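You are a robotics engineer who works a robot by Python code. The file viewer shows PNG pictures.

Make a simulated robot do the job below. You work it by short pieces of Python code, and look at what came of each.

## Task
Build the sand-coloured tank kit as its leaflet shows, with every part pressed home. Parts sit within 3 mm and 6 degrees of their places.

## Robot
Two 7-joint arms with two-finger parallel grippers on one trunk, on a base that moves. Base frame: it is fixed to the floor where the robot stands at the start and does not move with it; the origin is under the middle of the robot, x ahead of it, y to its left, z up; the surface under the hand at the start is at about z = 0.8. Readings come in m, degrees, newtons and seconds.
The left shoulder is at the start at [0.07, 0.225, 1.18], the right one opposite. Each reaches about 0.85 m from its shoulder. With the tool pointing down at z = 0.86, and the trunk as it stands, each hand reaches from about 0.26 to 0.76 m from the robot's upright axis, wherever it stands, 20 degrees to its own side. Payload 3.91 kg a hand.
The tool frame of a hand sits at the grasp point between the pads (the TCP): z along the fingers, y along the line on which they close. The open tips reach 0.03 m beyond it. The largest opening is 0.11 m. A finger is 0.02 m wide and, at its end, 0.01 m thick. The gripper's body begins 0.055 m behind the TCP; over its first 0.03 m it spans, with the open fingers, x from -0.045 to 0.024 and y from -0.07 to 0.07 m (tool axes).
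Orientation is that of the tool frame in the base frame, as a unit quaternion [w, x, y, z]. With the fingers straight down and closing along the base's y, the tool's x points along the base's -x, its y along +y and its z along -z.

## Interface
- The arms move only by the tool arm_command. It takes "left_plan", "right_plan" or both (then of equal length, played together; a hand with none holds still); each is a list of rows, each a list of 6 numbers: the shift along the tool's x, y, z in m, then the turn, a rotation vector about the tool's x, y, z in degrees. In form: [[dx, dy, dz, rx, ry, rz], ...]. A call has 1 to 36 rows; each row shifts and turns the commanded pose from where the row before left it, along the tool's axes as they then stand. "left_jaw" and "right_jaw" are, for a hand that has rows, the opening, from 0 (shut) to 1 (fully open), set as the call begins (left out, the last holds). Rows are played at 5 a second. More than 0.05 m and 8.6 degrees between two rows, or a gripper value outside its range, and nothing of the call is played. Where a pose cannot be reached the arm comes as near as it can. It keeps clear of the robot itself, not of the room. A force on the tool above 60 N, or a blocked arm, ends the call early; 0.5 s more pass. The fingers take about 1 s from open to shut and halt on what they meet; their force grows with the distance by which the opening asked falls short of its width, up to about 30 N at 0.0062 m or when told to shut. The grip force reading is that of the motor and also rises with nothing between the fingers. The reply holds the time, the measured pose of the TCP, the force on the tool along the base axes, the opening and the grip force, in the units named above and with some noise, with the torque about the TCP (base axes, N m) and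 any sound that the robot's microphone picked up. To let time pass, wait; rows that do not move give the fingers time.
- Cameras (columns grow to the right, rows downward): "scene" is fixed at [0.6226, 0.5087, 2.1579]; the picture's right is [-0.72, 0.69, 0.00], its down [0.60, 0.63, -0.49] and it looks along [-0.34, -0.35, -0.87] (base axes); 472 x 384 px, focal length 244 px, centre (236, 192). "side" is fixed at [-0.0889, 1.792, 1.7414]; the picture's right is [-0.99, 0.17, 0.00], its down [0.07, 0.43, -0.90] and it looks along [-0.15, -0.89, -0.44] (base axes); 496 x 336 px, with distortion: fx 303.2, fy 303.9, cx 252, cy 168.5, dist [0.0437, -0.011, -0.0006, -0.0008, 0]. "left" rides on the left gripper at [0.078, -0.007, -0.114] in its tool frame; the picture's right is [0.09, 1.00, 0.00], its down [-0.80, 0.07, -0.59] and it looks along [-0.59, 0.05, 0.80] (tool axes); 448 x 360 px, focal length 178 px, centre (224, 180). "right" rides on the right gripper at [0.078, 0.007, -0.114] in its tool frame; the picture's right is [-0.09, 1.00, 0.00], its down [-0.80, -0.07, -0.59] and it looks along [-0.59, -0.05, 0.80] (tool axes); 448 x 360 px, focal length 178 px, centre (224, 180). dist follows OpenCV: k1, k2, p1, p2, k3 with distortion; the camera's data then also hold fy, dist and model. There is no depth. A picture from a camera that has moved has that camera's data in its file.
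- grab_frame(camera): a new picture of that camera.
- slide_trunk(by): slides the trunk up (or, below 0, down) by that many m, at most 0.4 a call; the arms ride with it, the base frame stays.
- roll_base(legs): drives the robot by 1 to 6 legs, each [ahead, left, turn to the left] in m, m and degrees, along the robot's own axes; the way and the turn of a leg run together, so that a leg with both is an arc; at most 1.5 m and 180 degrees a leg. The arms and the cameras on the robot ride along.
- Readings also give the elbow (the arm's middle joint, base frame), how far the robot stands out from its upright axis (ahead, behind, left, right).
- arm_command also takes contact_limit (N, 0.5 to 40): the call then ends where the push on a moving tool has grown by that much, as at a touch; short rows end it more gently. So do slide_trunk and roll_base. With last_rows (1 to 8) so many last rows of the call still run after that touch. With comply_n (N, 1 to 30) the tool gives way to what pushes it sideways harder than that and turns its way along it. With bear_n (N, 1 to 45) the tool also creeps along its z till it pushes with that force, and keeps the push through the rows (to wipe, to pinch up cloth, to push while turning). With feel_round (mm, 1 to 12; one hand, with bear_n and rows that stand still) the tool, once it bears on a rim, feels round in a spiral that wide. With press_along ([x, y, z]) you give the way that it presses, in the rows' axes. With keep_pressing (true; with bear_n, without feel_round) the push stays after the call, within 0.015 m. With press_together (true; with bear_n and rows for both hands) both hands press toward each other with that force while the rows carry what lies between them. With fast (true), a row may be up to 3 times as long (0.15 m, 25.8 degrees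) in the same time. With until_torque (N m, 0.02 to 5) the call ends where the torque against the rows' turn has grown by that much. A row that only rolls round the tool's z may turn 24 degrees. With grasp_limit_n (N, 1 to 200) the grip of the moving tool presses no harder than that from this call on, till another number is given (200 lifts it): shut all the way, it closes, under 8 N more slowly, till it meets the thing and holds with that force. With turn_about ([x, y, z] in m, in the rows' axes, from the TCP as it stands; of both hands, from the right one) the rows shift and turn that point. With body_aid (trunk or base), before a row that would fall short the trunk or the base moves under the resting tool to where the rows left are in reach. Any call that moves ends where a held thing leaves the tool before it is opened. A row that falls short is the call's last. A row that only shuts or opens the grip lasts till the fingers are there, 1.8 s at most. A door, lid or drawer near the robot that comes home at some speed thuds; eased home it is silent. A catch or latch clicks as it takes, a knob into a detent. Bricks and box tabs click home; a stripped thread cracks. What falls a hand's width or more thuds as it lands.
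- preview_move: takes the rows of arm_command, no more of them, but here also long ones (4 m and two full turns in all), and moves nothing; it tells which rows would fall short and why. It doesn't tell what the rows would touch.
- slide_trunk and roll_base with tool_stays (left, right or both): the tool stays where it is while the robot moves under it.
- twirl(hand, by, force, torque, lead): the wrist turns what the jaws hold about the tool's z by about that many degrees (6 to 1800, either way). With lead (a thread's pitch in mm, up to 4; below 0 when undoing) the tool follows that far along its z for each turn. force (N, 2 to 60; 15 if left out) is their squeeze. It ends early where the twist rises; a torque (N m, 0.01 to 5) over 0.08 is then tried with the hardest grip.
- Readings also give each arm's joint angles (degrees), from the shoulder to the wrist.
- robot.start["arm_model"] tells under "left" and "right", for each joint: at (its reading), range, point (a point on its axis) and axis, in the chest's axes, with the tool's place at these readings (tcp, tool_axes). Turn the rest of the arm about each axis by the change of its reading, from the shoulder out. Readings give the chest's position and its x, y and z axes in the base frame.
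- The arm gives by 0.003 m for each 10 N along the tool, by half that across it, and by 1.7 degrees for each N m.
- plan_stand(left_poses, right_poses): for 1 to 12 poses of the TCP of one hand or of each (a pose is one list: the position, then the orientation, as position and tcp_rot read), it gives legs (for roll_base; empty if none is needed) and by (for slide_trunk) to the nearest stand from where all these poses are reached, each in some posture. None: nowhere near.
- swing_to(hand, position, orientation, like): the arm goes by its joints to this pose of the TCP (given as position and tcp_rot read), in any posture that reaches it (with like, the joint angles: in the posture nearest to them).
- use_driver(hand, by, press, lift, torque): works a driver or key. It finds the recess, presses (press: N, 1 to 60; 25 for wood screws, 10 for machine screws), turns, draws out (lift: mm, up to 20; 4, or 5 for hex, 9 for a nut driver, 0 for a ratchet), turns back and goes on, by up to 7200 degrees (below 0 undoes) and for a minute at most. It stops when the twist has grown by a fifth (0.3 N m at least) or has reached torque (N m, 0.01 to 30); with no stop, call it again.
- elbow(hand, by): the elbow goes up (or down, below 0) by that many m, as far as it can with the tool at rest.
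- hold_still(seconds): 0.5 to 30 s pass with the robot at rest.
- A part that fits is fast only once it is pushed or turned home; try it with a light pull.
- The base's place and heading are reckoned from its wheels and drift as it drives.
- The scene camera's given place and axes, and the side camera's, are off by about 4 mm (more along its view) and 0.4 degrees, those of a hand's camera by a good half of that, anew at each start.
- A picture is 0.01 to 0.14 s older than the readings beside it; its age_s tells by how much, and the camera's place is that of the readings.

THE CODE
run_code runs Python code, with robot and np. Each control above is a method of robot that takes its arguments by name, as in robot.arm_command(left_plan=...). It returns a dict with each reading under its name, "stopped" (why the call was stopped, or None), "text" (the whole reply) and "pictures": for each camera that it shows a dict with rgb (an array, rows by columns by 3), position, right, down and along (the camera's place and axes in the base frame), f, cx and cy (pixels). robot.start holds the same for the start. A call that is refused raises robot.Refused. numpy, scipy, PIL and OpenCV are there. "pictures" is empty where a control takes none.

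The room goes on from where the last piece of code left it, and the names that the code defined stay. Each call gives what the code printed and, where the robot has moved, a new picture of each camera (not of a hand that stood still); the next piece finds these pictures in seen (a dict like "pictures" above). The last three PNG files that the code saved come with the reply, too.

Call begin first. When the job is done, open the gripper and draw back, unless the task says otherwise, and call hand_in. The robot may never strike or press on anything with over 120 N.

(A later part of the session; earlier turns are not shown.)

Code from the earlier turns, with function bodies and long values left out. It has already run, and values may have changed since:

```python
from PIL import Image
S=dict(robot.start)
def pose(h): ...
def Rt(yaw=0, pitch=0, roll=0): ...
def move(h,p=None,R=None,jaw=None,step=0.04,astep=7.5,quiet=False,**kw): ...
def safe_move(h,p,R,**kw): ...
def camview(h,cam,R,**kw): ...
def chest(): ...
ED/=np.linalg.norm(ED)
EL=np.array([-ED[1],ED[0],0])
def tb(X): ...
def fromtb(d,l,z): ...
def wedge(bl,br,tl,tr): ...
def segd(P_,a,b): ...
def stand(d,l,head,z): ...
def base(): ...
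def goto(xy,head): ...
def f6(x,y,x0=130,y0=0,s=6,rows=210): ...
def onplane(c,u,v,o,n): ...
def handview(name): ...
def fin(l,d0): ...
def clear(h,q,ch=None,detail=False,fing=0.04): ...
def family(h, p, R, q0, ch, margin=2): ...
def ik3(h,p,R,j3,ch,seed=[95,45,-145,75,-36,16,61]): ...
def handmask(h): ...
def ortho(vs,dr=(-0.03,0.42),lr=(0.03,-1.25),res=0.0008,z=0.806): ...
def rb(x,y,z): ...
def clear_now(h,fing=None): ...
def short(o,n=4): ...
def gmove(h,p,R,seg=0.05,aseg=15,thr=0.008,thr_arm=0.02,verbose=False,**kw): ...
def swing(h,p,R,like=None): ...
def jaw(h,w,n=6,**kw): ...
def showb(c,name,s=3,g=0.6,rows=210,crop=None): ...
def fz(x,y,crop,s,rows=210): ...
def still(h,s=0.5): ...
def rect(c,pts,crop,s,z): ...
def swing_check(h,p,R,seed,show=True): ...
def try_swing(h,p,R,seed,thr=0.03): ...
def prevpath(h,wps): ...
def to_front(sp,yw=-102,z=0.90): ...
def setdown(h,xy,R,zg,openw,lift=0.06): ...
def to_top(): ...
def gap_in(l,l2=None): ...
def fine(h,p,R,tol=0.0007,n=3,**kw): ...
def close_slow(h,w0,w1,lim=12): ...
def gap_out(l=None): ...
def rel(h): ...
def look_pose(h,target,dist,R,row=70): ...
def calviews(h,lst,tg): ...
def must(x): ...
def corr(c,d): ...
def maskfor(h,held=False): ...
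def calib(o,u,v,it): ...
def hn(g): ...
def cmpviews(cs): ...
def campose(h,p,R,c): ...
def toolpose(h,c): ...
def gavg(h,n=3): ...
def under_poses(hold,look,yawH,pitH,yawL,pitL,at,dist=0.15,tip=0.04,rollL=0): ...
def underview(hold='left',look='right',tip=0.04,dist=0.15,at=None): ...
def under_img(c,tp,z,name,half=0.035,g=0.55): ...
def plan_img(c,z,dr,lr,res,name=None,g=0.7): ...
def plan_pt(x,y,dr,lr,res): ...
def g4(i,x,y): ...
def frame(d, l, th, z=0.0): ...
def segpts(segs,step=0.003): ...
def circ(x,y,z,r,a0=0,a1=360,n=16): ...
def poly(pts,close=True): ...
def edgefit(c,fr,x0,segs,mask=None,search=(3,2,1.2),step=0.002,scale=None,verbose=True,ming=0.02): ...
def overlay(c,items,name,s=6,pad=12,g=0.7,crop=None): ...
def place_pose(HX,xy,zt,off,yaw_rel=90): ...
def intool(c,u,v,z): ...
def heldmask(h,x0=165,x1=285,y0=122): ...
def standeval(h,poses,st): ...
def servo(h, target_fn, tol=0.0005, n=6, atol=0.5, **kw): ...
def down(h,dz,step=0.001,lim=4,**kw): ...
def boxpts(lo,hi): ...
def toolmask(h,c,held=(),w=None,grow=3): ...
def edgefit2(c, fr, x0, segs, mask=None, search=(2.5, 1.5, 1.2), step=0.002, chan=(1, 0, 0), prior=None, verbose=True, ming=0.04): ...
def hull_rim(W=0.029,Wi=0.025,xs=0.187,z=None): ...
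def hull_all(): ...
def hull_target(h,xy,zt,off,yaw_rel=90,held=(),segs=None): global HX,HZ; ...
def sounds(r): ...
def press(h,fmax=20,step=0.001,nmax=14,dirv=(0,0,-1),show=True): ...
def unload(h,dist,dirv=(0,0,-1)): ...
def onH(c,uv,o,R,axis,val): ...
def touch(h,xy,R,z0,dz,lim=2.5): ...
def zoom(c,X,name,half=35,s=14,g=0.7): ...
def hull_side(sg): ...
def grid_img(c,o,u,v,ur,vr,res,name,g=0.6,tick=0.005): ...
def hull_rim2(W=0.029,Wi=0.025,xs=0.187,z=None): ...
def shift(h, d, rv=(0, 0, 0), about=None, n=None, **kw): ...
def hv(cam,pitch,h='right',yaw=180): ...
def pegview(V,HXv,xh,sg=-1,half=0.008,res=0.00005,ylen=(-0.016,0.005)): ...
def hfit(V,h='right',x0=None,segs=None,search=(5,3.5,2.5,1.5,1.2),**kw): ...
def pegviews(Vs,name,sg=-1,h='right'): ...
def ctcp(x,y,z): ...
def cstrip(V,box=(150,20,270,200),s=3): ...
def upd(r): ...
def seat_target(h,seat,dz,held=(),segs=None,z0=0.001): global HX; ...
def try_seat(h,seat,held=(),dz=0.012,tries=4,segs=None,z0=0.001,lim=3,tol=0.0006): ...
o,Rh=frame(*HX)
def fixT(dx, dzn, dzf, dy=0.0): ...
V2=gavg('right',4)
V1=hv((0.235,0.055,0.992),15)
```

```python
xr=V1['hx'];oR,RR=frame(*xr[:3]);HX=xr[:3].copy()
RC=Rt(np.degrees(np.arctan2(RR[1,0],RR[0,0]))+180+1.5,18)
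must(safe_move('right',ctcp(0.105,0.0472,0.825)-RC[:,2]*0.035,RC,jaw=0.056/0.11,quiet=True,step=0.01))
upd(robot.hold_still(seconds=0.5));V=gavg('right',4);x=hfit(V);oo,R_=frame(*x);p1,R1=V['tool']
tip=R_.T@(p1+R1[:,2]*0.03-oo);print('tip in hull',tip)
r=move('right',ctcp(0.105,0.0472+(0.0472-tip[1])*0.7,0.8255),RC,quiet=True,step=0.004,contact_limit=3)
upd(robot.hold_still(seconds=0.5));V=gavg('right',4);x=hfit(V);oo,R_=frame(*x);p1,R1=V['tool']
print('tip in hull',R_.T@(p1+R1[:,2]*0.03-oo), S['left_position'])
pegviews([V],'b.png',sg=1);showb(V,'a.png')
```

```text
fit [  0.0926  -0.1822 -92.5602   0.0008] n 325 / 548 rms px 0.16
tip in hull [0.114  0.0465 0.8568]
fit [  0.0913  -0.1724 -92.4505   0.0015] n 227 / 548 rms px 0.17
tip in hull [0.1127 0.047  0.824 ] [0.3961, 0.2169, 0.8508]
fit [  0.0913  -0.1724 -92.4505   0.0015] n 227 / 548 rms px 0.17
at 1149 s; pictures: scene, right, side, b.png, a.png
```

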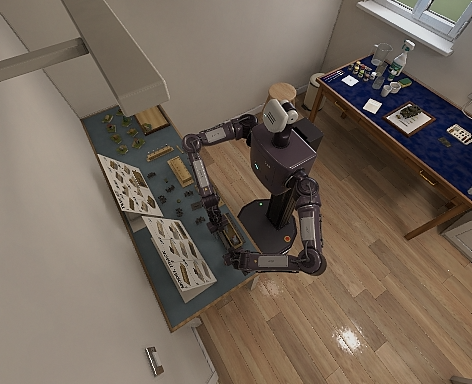

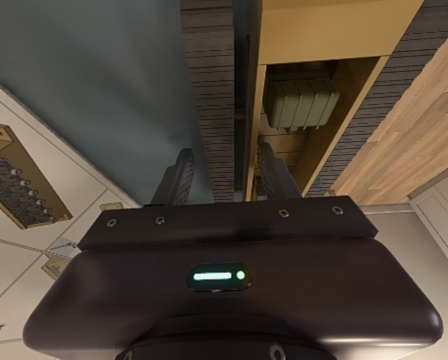

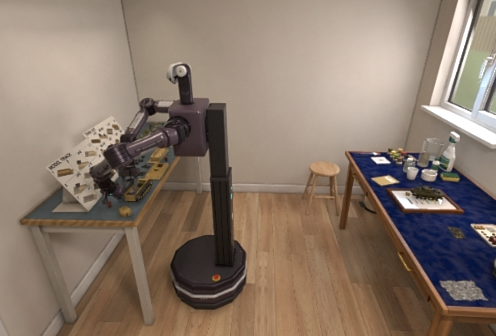

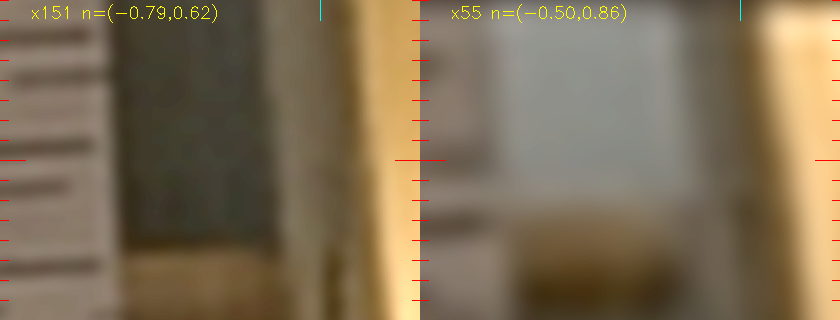

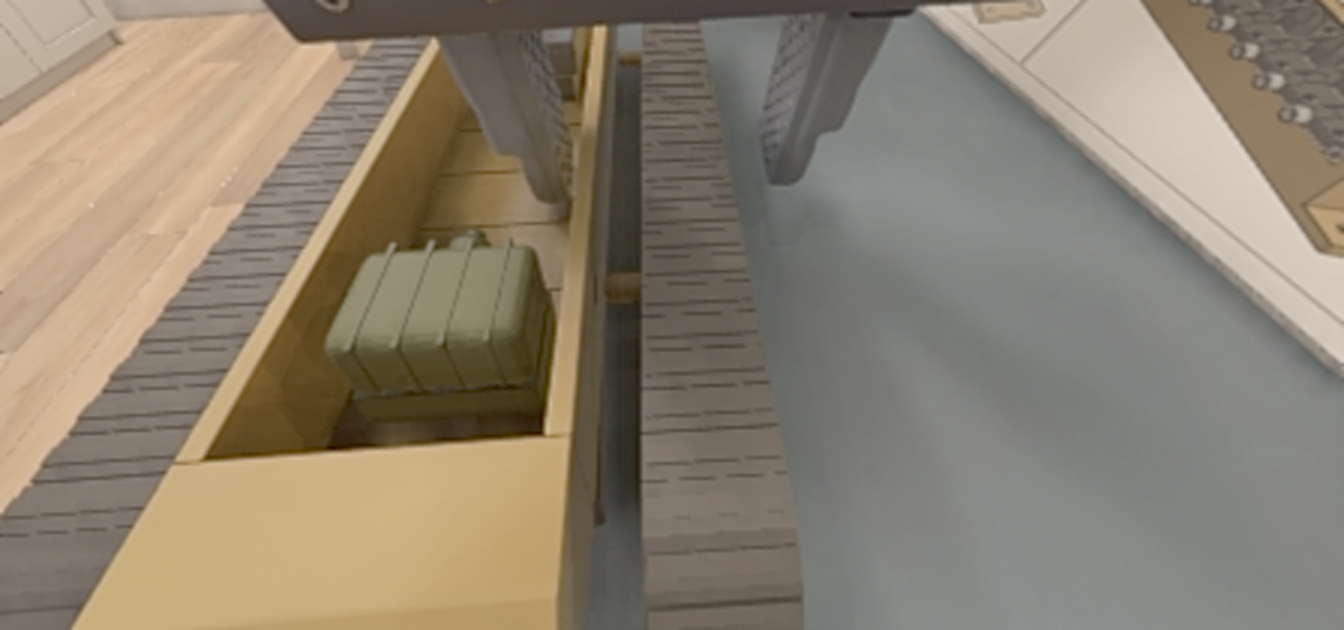

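```python
def hfit(V,h='right',x0=None,segs=None,search=(3.5,2.5,1.5,1.2),held=(),**kw):
    x0=[*HX,0.0005] if x0 is None else x0
    x=edgefit2(V,frame,x0,segs or hull_all(),toolmask(h,V,held,grow=1),search=search[:1],prior=[0.003,0.0002,3,0.001],verbose=False)
    return edgefit2(V,frame,x,segs or hull_all(),toolmask(h,V,held,grow=1),search=search[1:],prior=[0.003,0.001,3,0.002],**kw)
pegviews([V],'b.png',sg=1)
box=(180,20,300,200);ims=[cstrip(V,box)]
for w in (0.046,0.0425,0.039):
    r=upd(robot.arm_command(right_plan=[[0]*6]*6,right_jaw=w/0.11,grasp_limit_n=6))
    print(w,r['right_grip_width'],r['right_grip_force'],r['right_force'],r['left_force'],r['left_moment'],sounds(r))
    V=gavg('right',3);ims.append(cstrip(V,box))
Image.fromarray(np.hstack(ims)).save('a.png');HX[2]+=1;pegviews([V],'c.png',sg=1)
```

```text
fit [  0.0909  -0.1828 -92.4648   0.0015] n 226 / 548 rms px 0.14
0.046 0.0468 0.1 [0.2, -0.7, 0.7] [0.2, -0.2, -1.2] [0.04, 0.02, 0.02] []
0.0425 0.0449 0.1 [-0.1, -0.7, 0.7] [-0.9, 0.3, -0.2] [0.07, 0.0, 0.01] []
0.039 0.04 0.1 [-1.4, -0.4, -0.4] [0.4, 0.2, -0.6] [0.06, -0.05, 0.08] []
fit [  0.0917  -0.1829 -91.4325   0.0004] n 243 / 548 rms px 0.15
at 1158 s; pictures: scene, right, side, b.png, a.png, c.png
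```

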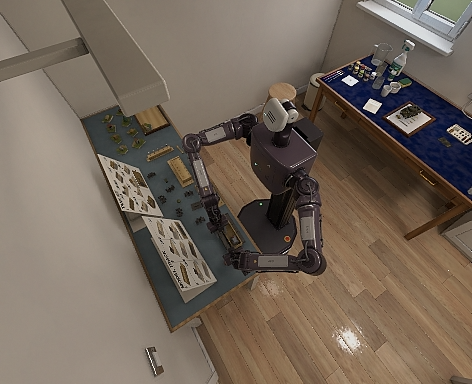

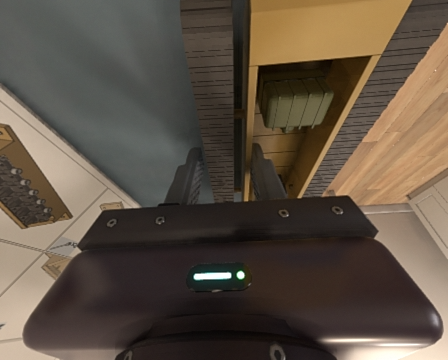

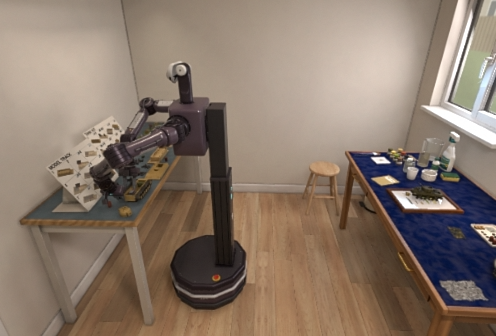

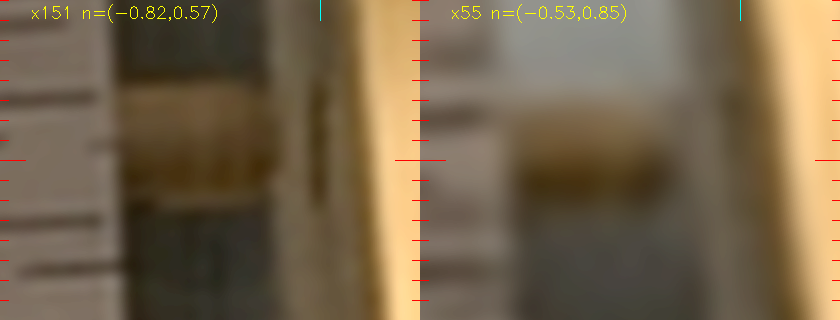

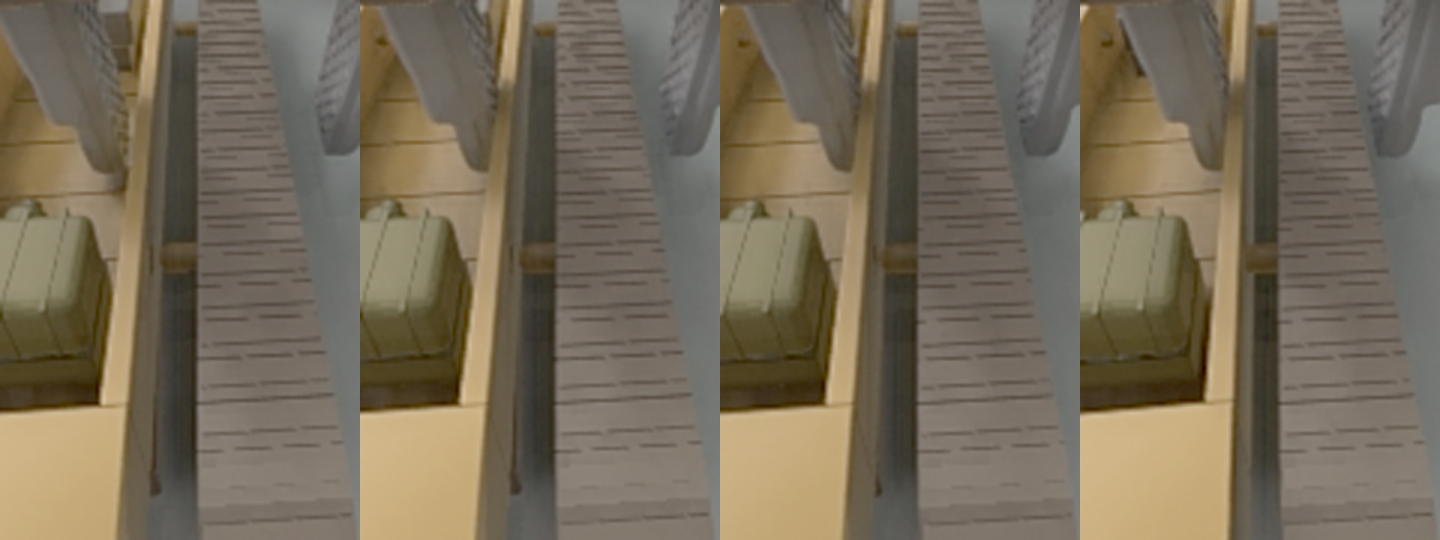

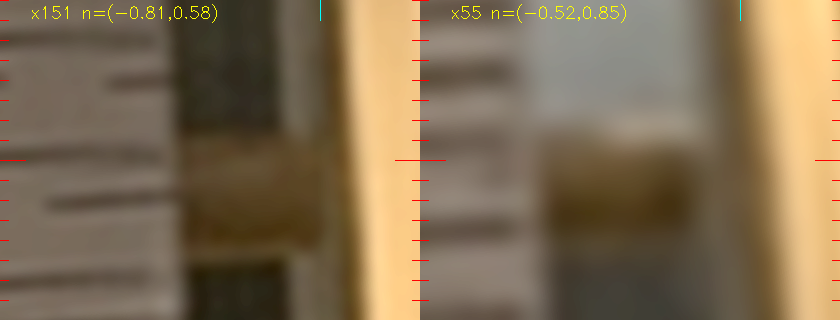

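```python
ims=[]
for w in (0.0355,0.032):
    r=upd(robot.arm_command(right_plan=[[0]*6]*8,right_jaw=w/0.11,grasp_limit_n=5))
    print(w,r['right_grip_width'],r['right_grip_force'],r['right_force'],r['left_force'],r['left_moment'],sounds(r))
    V=gavg('right',3);ims.append(cstrip(V,box))
Image.fromarray(np.hstack(ims)).save('a.png');HX[2]=-89.7;pegviews([V],'c.png',sg=1);showb(gavg('left'),'b.png')
```

```text
0.0355 0.0361 0.5 [-1.1, 0.7, 0.8] [-1.3, 0.1, -1.2] [0.19, -0.09, -0.04] []
0.032 0.033 1.2 [-2.7, -0.1, -0.8] [-1.0, -0.4, -1.1] [0.16, -0.08, -0.02] []
fit [  0.0909  -0.1834 -90.1418   0.0012] n 263 / 548 rms px 0.16
at 1162 s; pictures: scene, right, side, a.png, c.png, b.png
```

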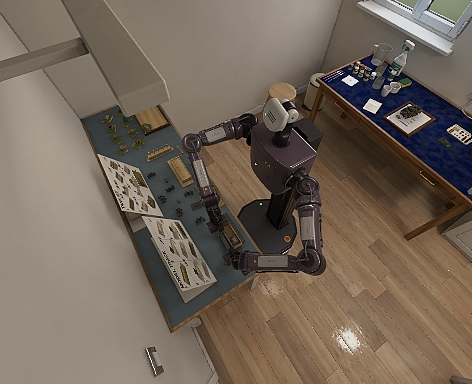

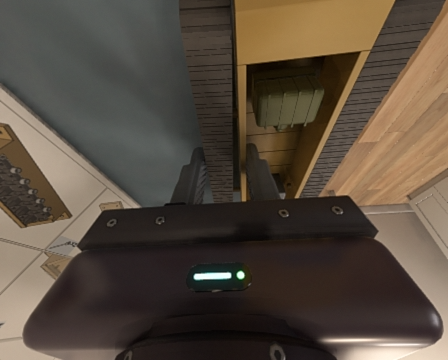

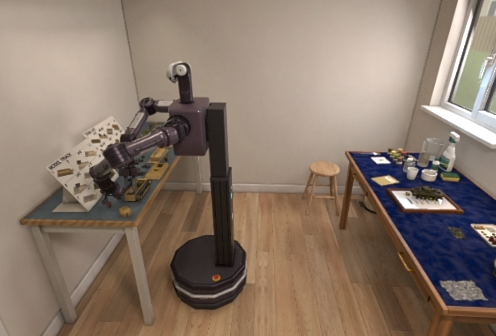

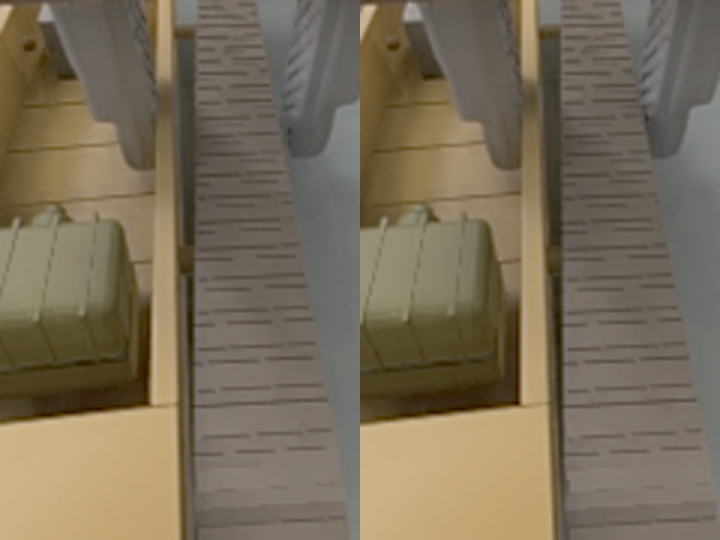

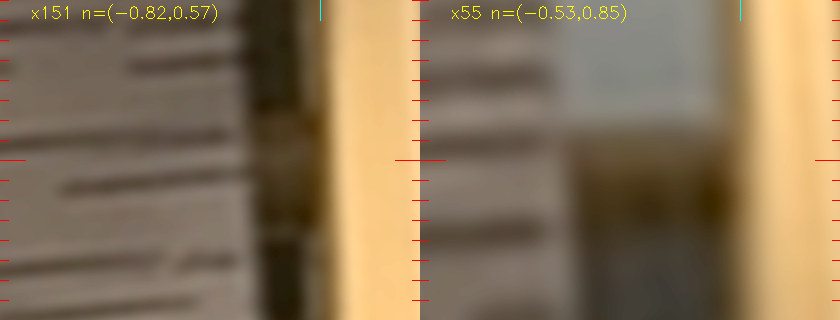

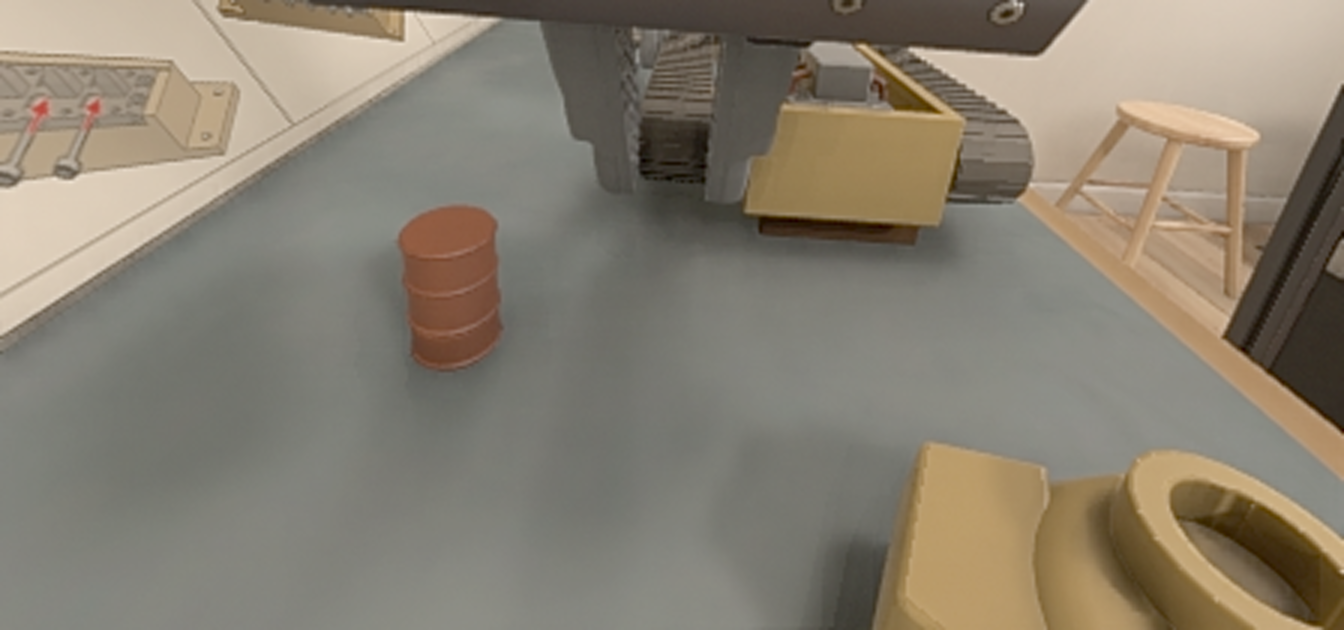

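```python
r=upd(robot.arm_command(right_plan=[[0]*6]*10,right_jaw=0,grasp_limit_n=5))
print(r['right_grip_width'],r['right_grip_force'],r['right_force'],r['left_force'],r['left_moment'],sounds(r))
V=gavg('right',4);ims=[cstrip(V,box)];pegviews([V],'b.png',sg=1)
r=upd(robot.arm_command(left_plan=[[0]*6]*6,left_jaw=0.0226/0.11))
print(r['left_grip_width'],r['right_grip_width'],r['right_grip_force'],r['right_force'],r['left_force'],r['left_moment'],sounds(r))
V=gavg('right',4);ims.append(cstrip(V,box))
Image.fromarray(np.hstack(ims)).save('a.png');pegviews([V],'c.png',sg=1)
```

```text
0.0308 4.1 [-5.7, -0.1, -1.1] [-0.7, 0.9, -2.2] [0.14, -0.08, -0.04] []
fit [  0.093   -0.1833 -90.3016   0.0006] n 260 / 548 rms px 0.23
0.0231 0.0307 3.3 [-6.3, 1.0, -0.2] [-0.1, 0.9, -0.6] [0.02, -0.01, 0.0] []
fit [  0.0929  -0.1832 -90.269    0.0005] n 261 / 548 rms px 0.23
at 1172 s; pictures: scene, left, side, b.png, a.png, c.png
```

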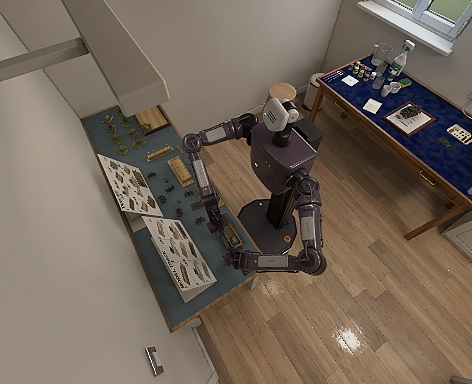

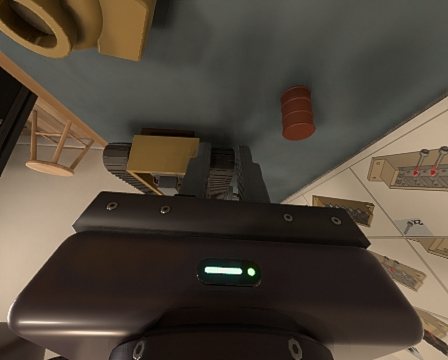

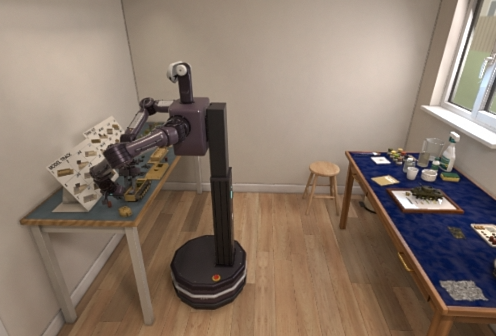

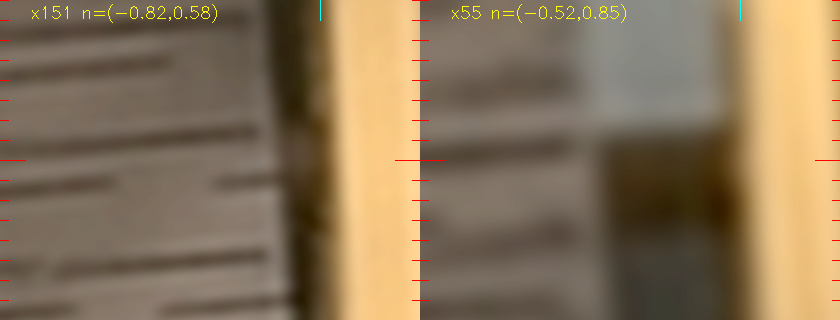

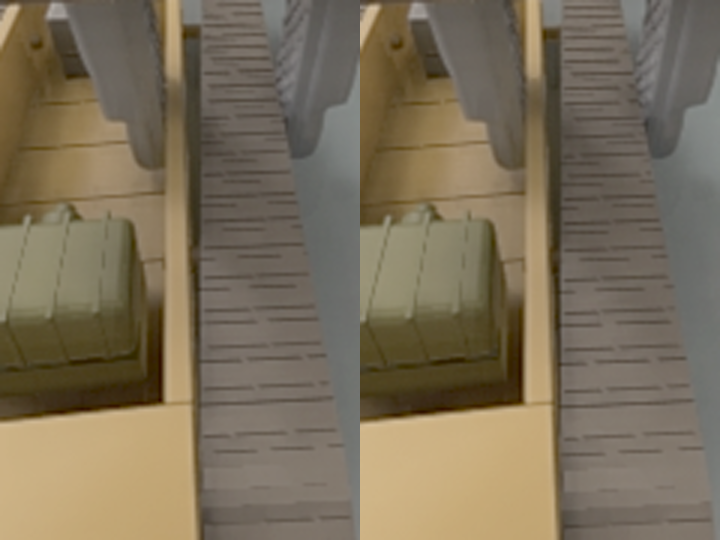

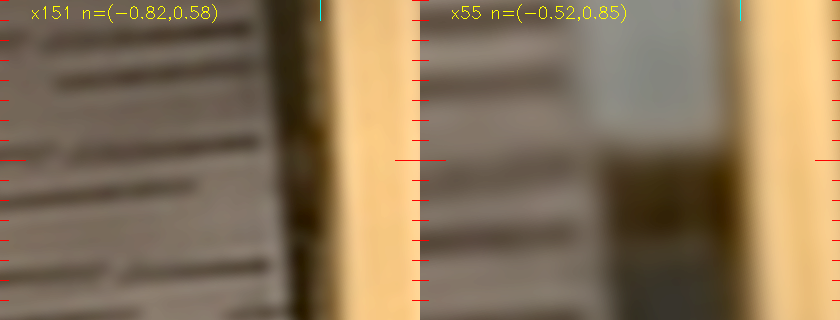

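```python
r=shift('right',-ED*0.0018,step=0.0006);r=upd(robot.hold_still(seconds=1.5));print(r['right_grip_width'],r['right_grip_force'],r['right_force'],r['left_force'])
V=gavg('right',4);pegviews([V],'c.png',sg=1)
r=shift('left',-Rh[:,0]*0.022,step=0.001,contact_limit=8)
print(r['stopped'],r['right_grip_width'],r['right_grip_force'],r['right_force'],r['left_force'],sounds(r))
r=upd(robot.hold_still(seconds=1.5));print(r['right_grip_width'],r['right_grip_force'],r['right_force'],r['left_force'],sounds(r))
V=gavg('right',3);showb(V,'a.png');showb(gavg('left'),'b.png')
```

```text
0.0307 3.1 [-2.3, 0.4, -0.7] [-0.6, 0.5, -0.4]
fit [  0.0932  -0.1843 -90.3174   0.0012] n 267 / 548 rms px 0.27
   **  heard: snap t 1181.9
None 0.0263 5.1 [-5.2, -0.9, 0.0] [0.3, -0.9, -0.1] ['heard: snap']
0.0262 4.6 [-4.2, -0.1, -0.1] [-0.4, 0.0, 0.2] []
at 1185 s; pictures: scene, right, left, side, c.png, a.png, b.png
```

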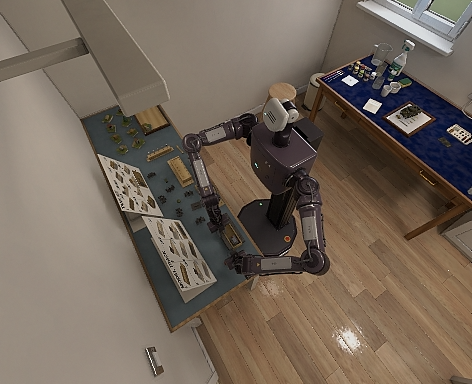

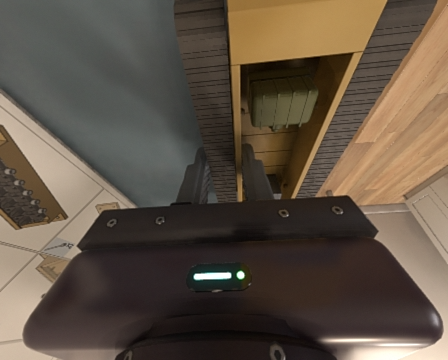

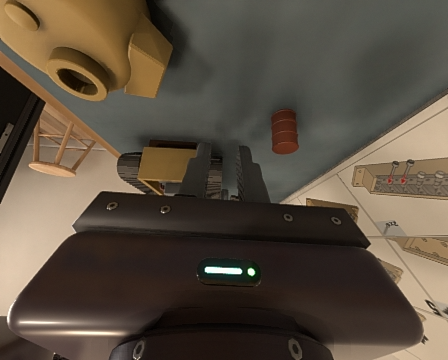

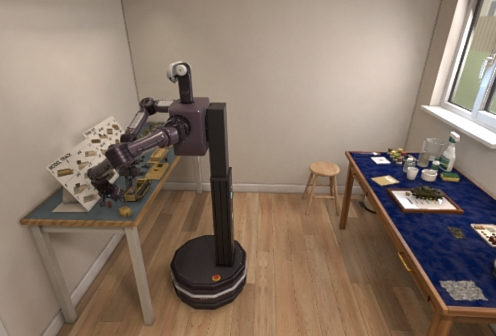

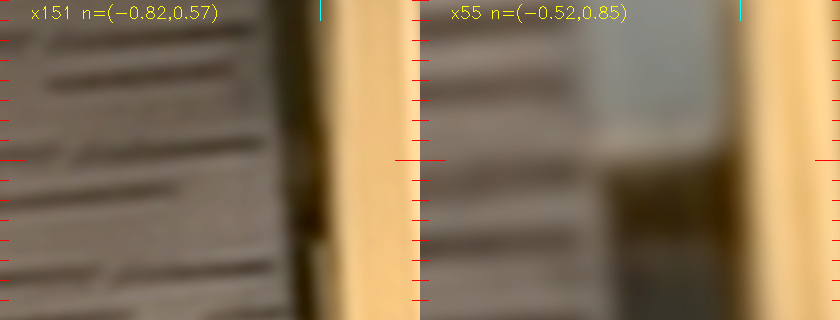

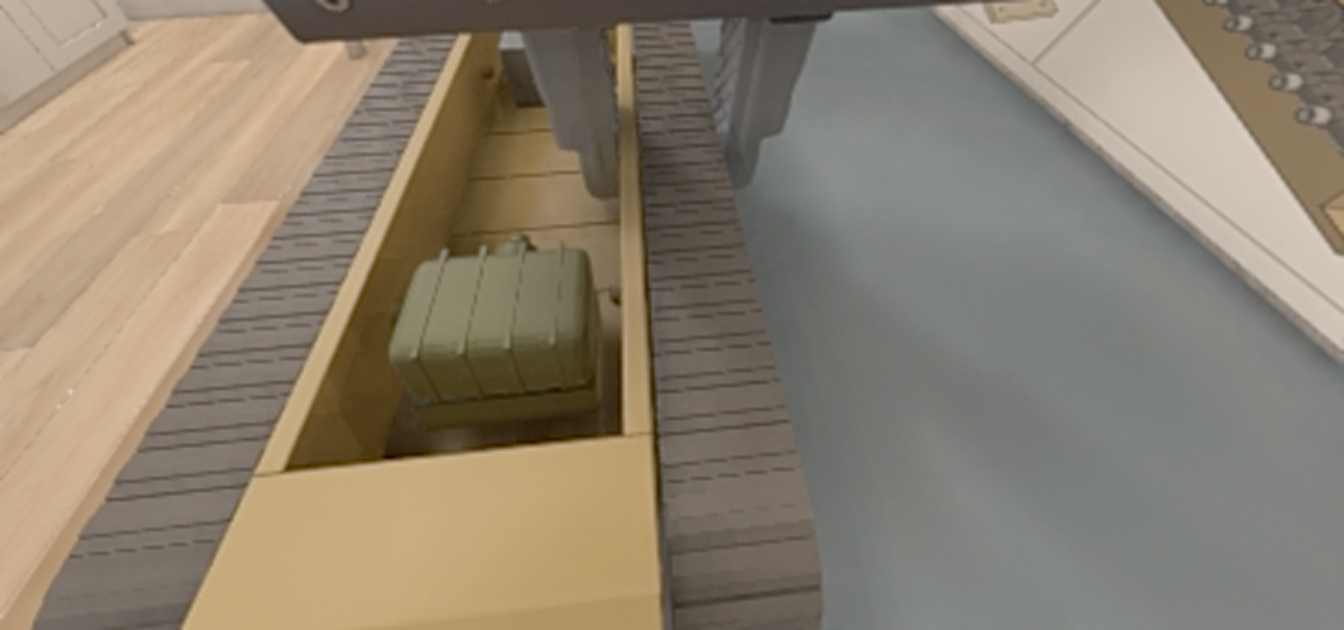

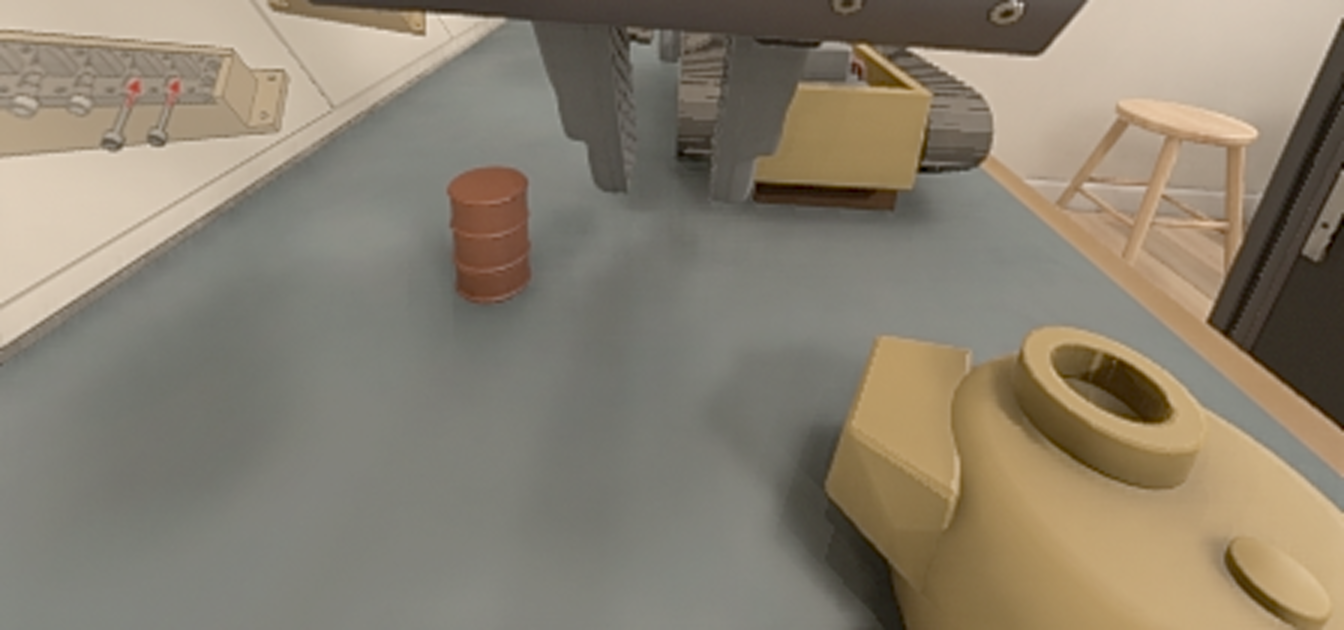

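```python
pl,Rl=pose('left');must(safe_move('left',pl+[0,0,0.08],Rl,quiet=True,step=0.02))
r=shift('right',-ED*0.003,step=0.001)
r=upd(robot.arm_command(right_plan=[[0]*6]*8,right_jaw=0,grasp_limit_n=200));print(r['right_grip_width'],r['right_grip_force'],r['right_force'])
r=upd(robot.arm_command(right_plan=[[0]*6]*6,right_jaw=0.036/0.11))
pr_,Rr_=pose('right');move('right',pr_-Rr_[:,2]*0.05,Rr_,step=0.01,quiet=True)
must(safe_move('right',fromtb(0.063,-0.53,0.95),Rt(78,0),jaw=1,quiet=True))
must(safe_move('left',fromtb(0.093,-0.27,0.95),Rt(-102,0),quiet=True,jaw=1))
upd(robot.hold_still(seconds=0.5));c=gavg('left');x=hfit(c,'left',x0=[0.092,-0.183,-90.5,0.002]);oo,R_=frame(*x)
f=grid_img(c,oo+[0,0,0.846],R_[:,0],R_[:,1],(-0.02,0.22),(-0.06,0.06),0.00017,'a.png')
cd=gavg('right');showb(cd,'b.png')
```

```text
0.0252 27.9 [-0.4, 0.3, -2.0]
fit [  0.0947  -0.1826 -90.6398   0.0009] n 488 / 548 rms px 0.18
at 1199 s; pictures: scene, right, left, side, a.png, b.png
```

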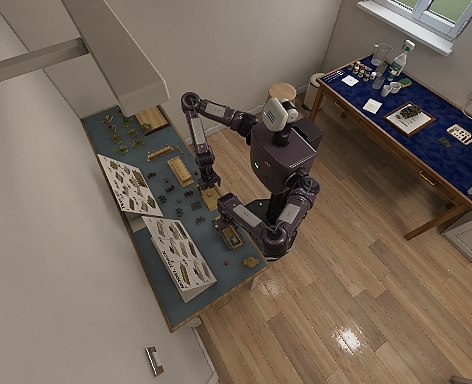

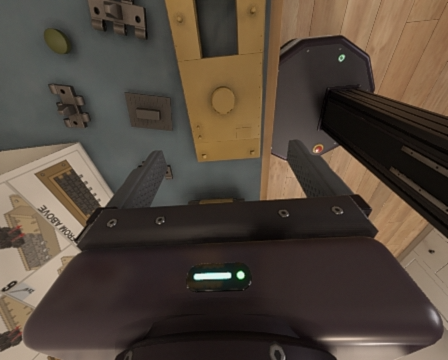

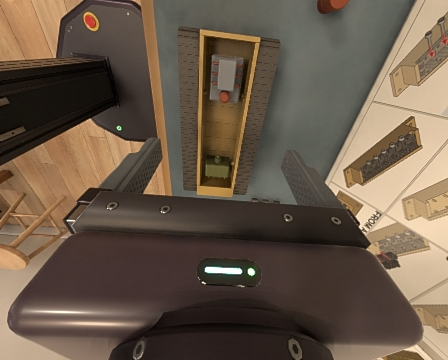

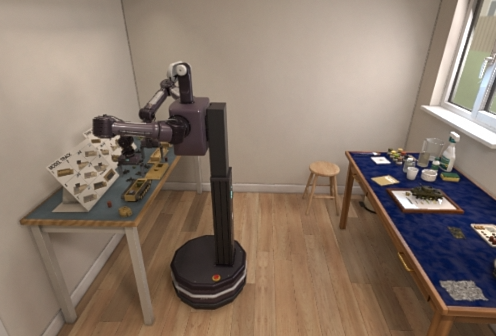

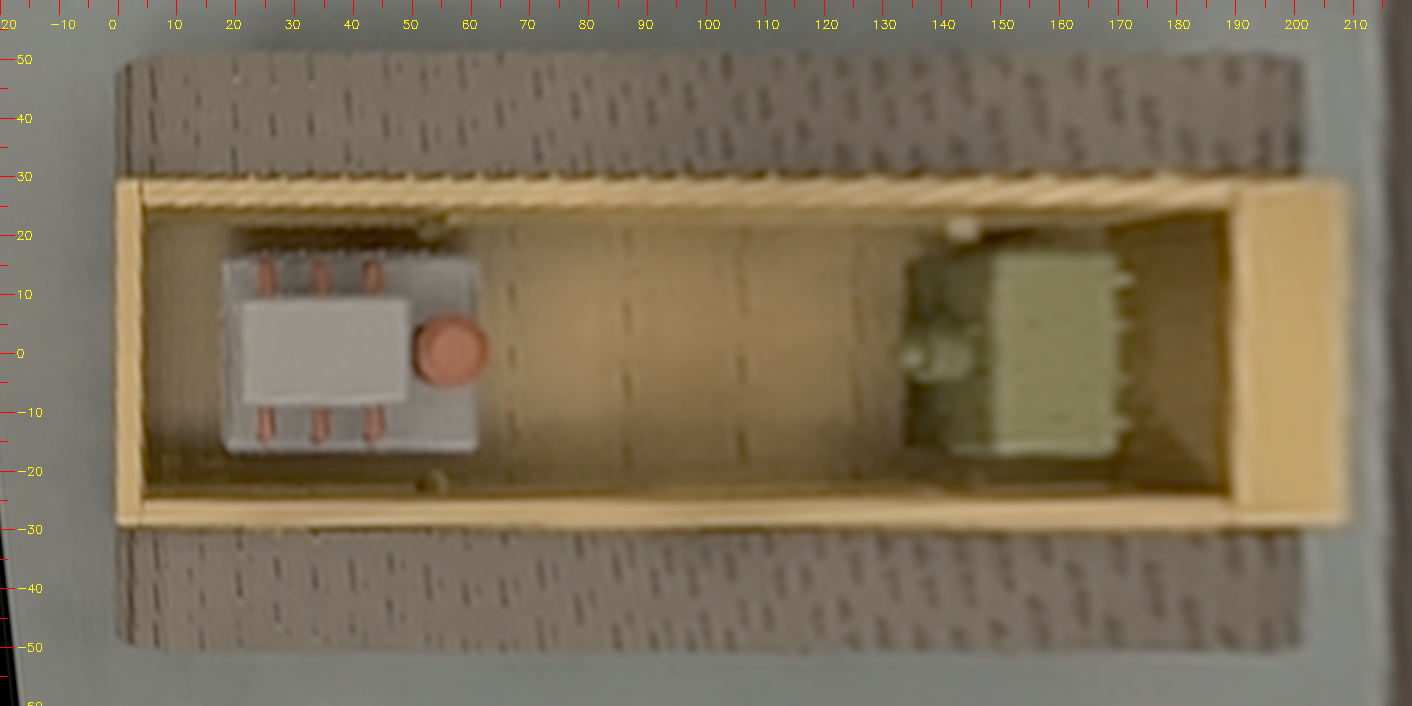

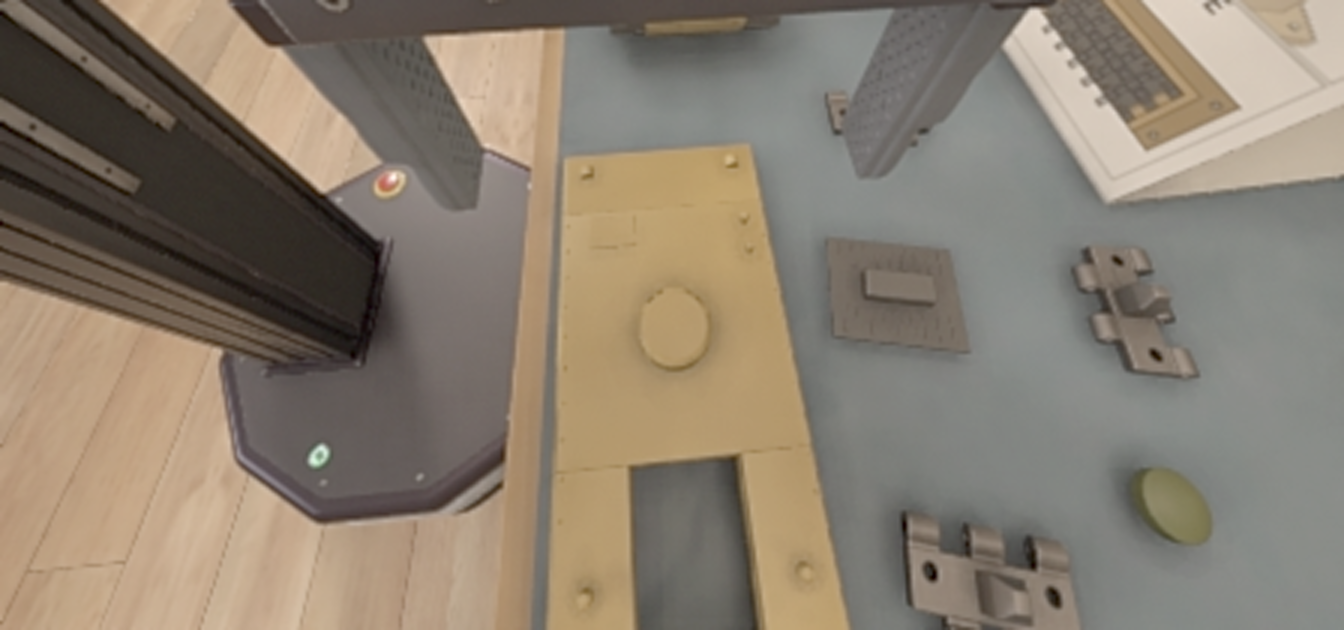

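```python
HX=x[:3]
must(safe_move('left',fromtb(0.08,-0.15,1.03),Rt(-102,0),quiet=True))
D1=camview('right',fromtb(0.056,-0.66,1.06),Rt(78,0),quiet=True)
R=Rt(15,66);p=fromtb(0.0,-0.54,0.885)
print(prevpath('right',[(fromtb(0.02,-0.55,0.96),Rt(40,25)),(p,R)])[:300])
must(safe_move('right',fromtb(0.02,-0.55,0.96),Rt(40,25),quiet=True));must(safe_move('right',p,R,quiet=True))
upd(robot.hold_still(seconds=0.5));D2=gavg('right',5);showb(D2,'a.png');print(tb(D2['position']))
f=grid_img(D1,fromtb(0,0,0.822),EL,-ED,(-0.69,-0.43),(-0.135,0.01),0.00017,'b.png')
```

```text
right hand would fall short: row 1, 2 (row 1: joint 4 at its end (1 is at the shoulder); short by 0.008 m and 7.0 degrees; another posture of the arm reaches the last pose; with body_aid the robot looks for a place from which the rows are in reach)
NOT MOVED right [ 0.1951 -0.1245  0.96  ] right hand would fall short: row 7 (row 7: joint 4 at its end (1 is at the shoulder); short by 0.009 m and 6.0 degrees; the last pose is in reach with the trunk moved by 0.05 m; with body_aid the robot looks for a place from which the rows are in reach)
Traceback (most recent call last):
  File "code175", line 6, in <module>
    must(safe_move('right',fromtb(0.02,-0.55,0.96),Rt(40,25),quiet=True));must(safe_move('right',p,R,quiet=True))
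    ~~~~^^^^^^^^^^^^^^^^^^^^^^^^^^^^^^^^^^^^^^^^^^^^^^^^^^^^^^^^^^^^^^^^^
  File "code73", line 3, in must
    if x is None or x is False: raise RuntimeError('move not done')
                                ^^^^^^^^^^^^^^^^^^^^^^^^^^^^^^^^^^^
RuntimeError: move not done
at 1201 s; pictures: scene, right, left, side
```

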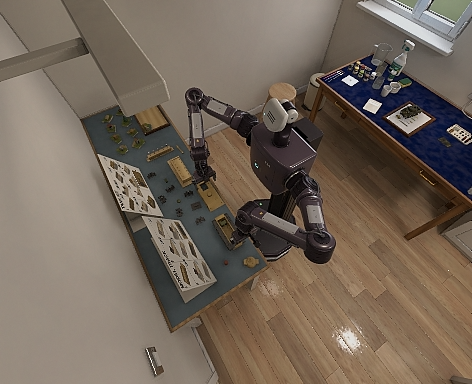

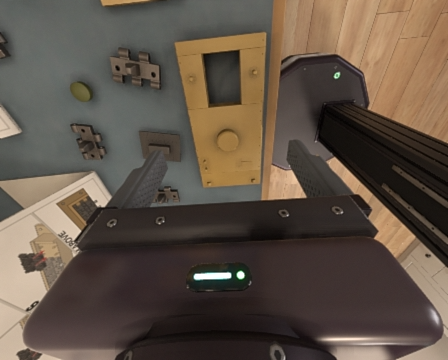

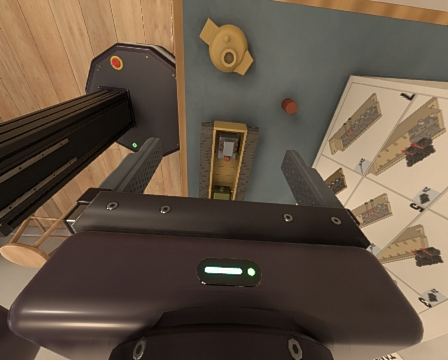

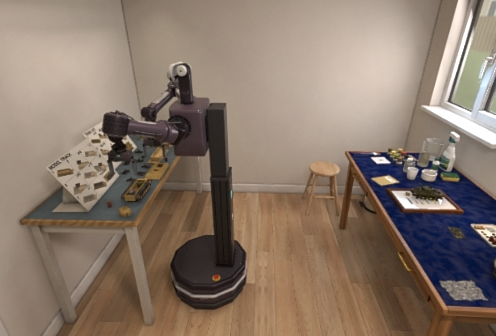

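```python
goto(fromtb(-0.38,-0.41,0),-12.1)
print(tb(pose('right')[0]),tb(pose('left')[0]))
must(safe_move('left',fromtb(0.093,-0.27,0.95),Rt(-102,0),quiet=True))
upd(robot.hold_still(seconds=0.5));c=gavg('left');x=edgefit2(c,frame,[*HX,0.001],hull_all(),toolmask('left',c,grow=1),search=(4,2.5,1.5,1.2));overlay(c,[(frame(*x),hull_all(),(255,0,0))],'c.png',None,pad=30)
must(safe_move('left',fromtb(0.06,-0.10,1.03),Rt(-102,0),quiet=True))
D1=camview('right',fromtb(0.056,-0.66,1.06),Rt(78,0),quiet=True)
R=Rt(15,64);p=fromtb(0.0,-0.54,0.885)
must(safe_move('right',fromtb(0.02,-0.55,0.96),Rt(40,25),quiet=True));must(safe_move('right',p,R,quiet=True))
upd(robot.hold_still(seconds=0.5));D2=gavg('right',5);showb(D2,'a.png');print(tb(D2['position']))
f=grid_img(D1,fromtb(0,0,0.822),EL,-ED,(-0.69,-0.43),(-0.135,0.01),0.00017,'b.png')
```

```text
base [ -0.1665   0.0977 -12.2   ] [-0.38   -0.4079  0.8   ] None
left t 1202.9 p [0.2423, 0.2138, 1.0306] F [0.3, -0.1, -0.4] M [-0.01, 0.03, -0.03] w 0.1101 gf 0.0 j [126.4, 52.2, -120.5, 129.7, -75.7, 15.9, 73.8] | stopped: None
right t 1202.9 p [0.1385, -0.2043, 0.9463] F [0.4, -0.5, -0.6] M [0.01, -0.01, -0.05] w 0.1098 gf 0.0 j [117.2, 55.7, -129.2, 129.0, -68.4, 1.8, 68.3] | stopped: None
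[-0.0188 -0.6398  0.9463] [-0.0043 -0.2093  1.0306]
fit [  0.0939  -0.1827 -90.6804   0.0019] n 486 / 548 rms px 0.19
[-0.1263 -0.5957  0.8645]
at 1213 s; pictures: scene, right, left, side, c.png, a.png, b.png
```

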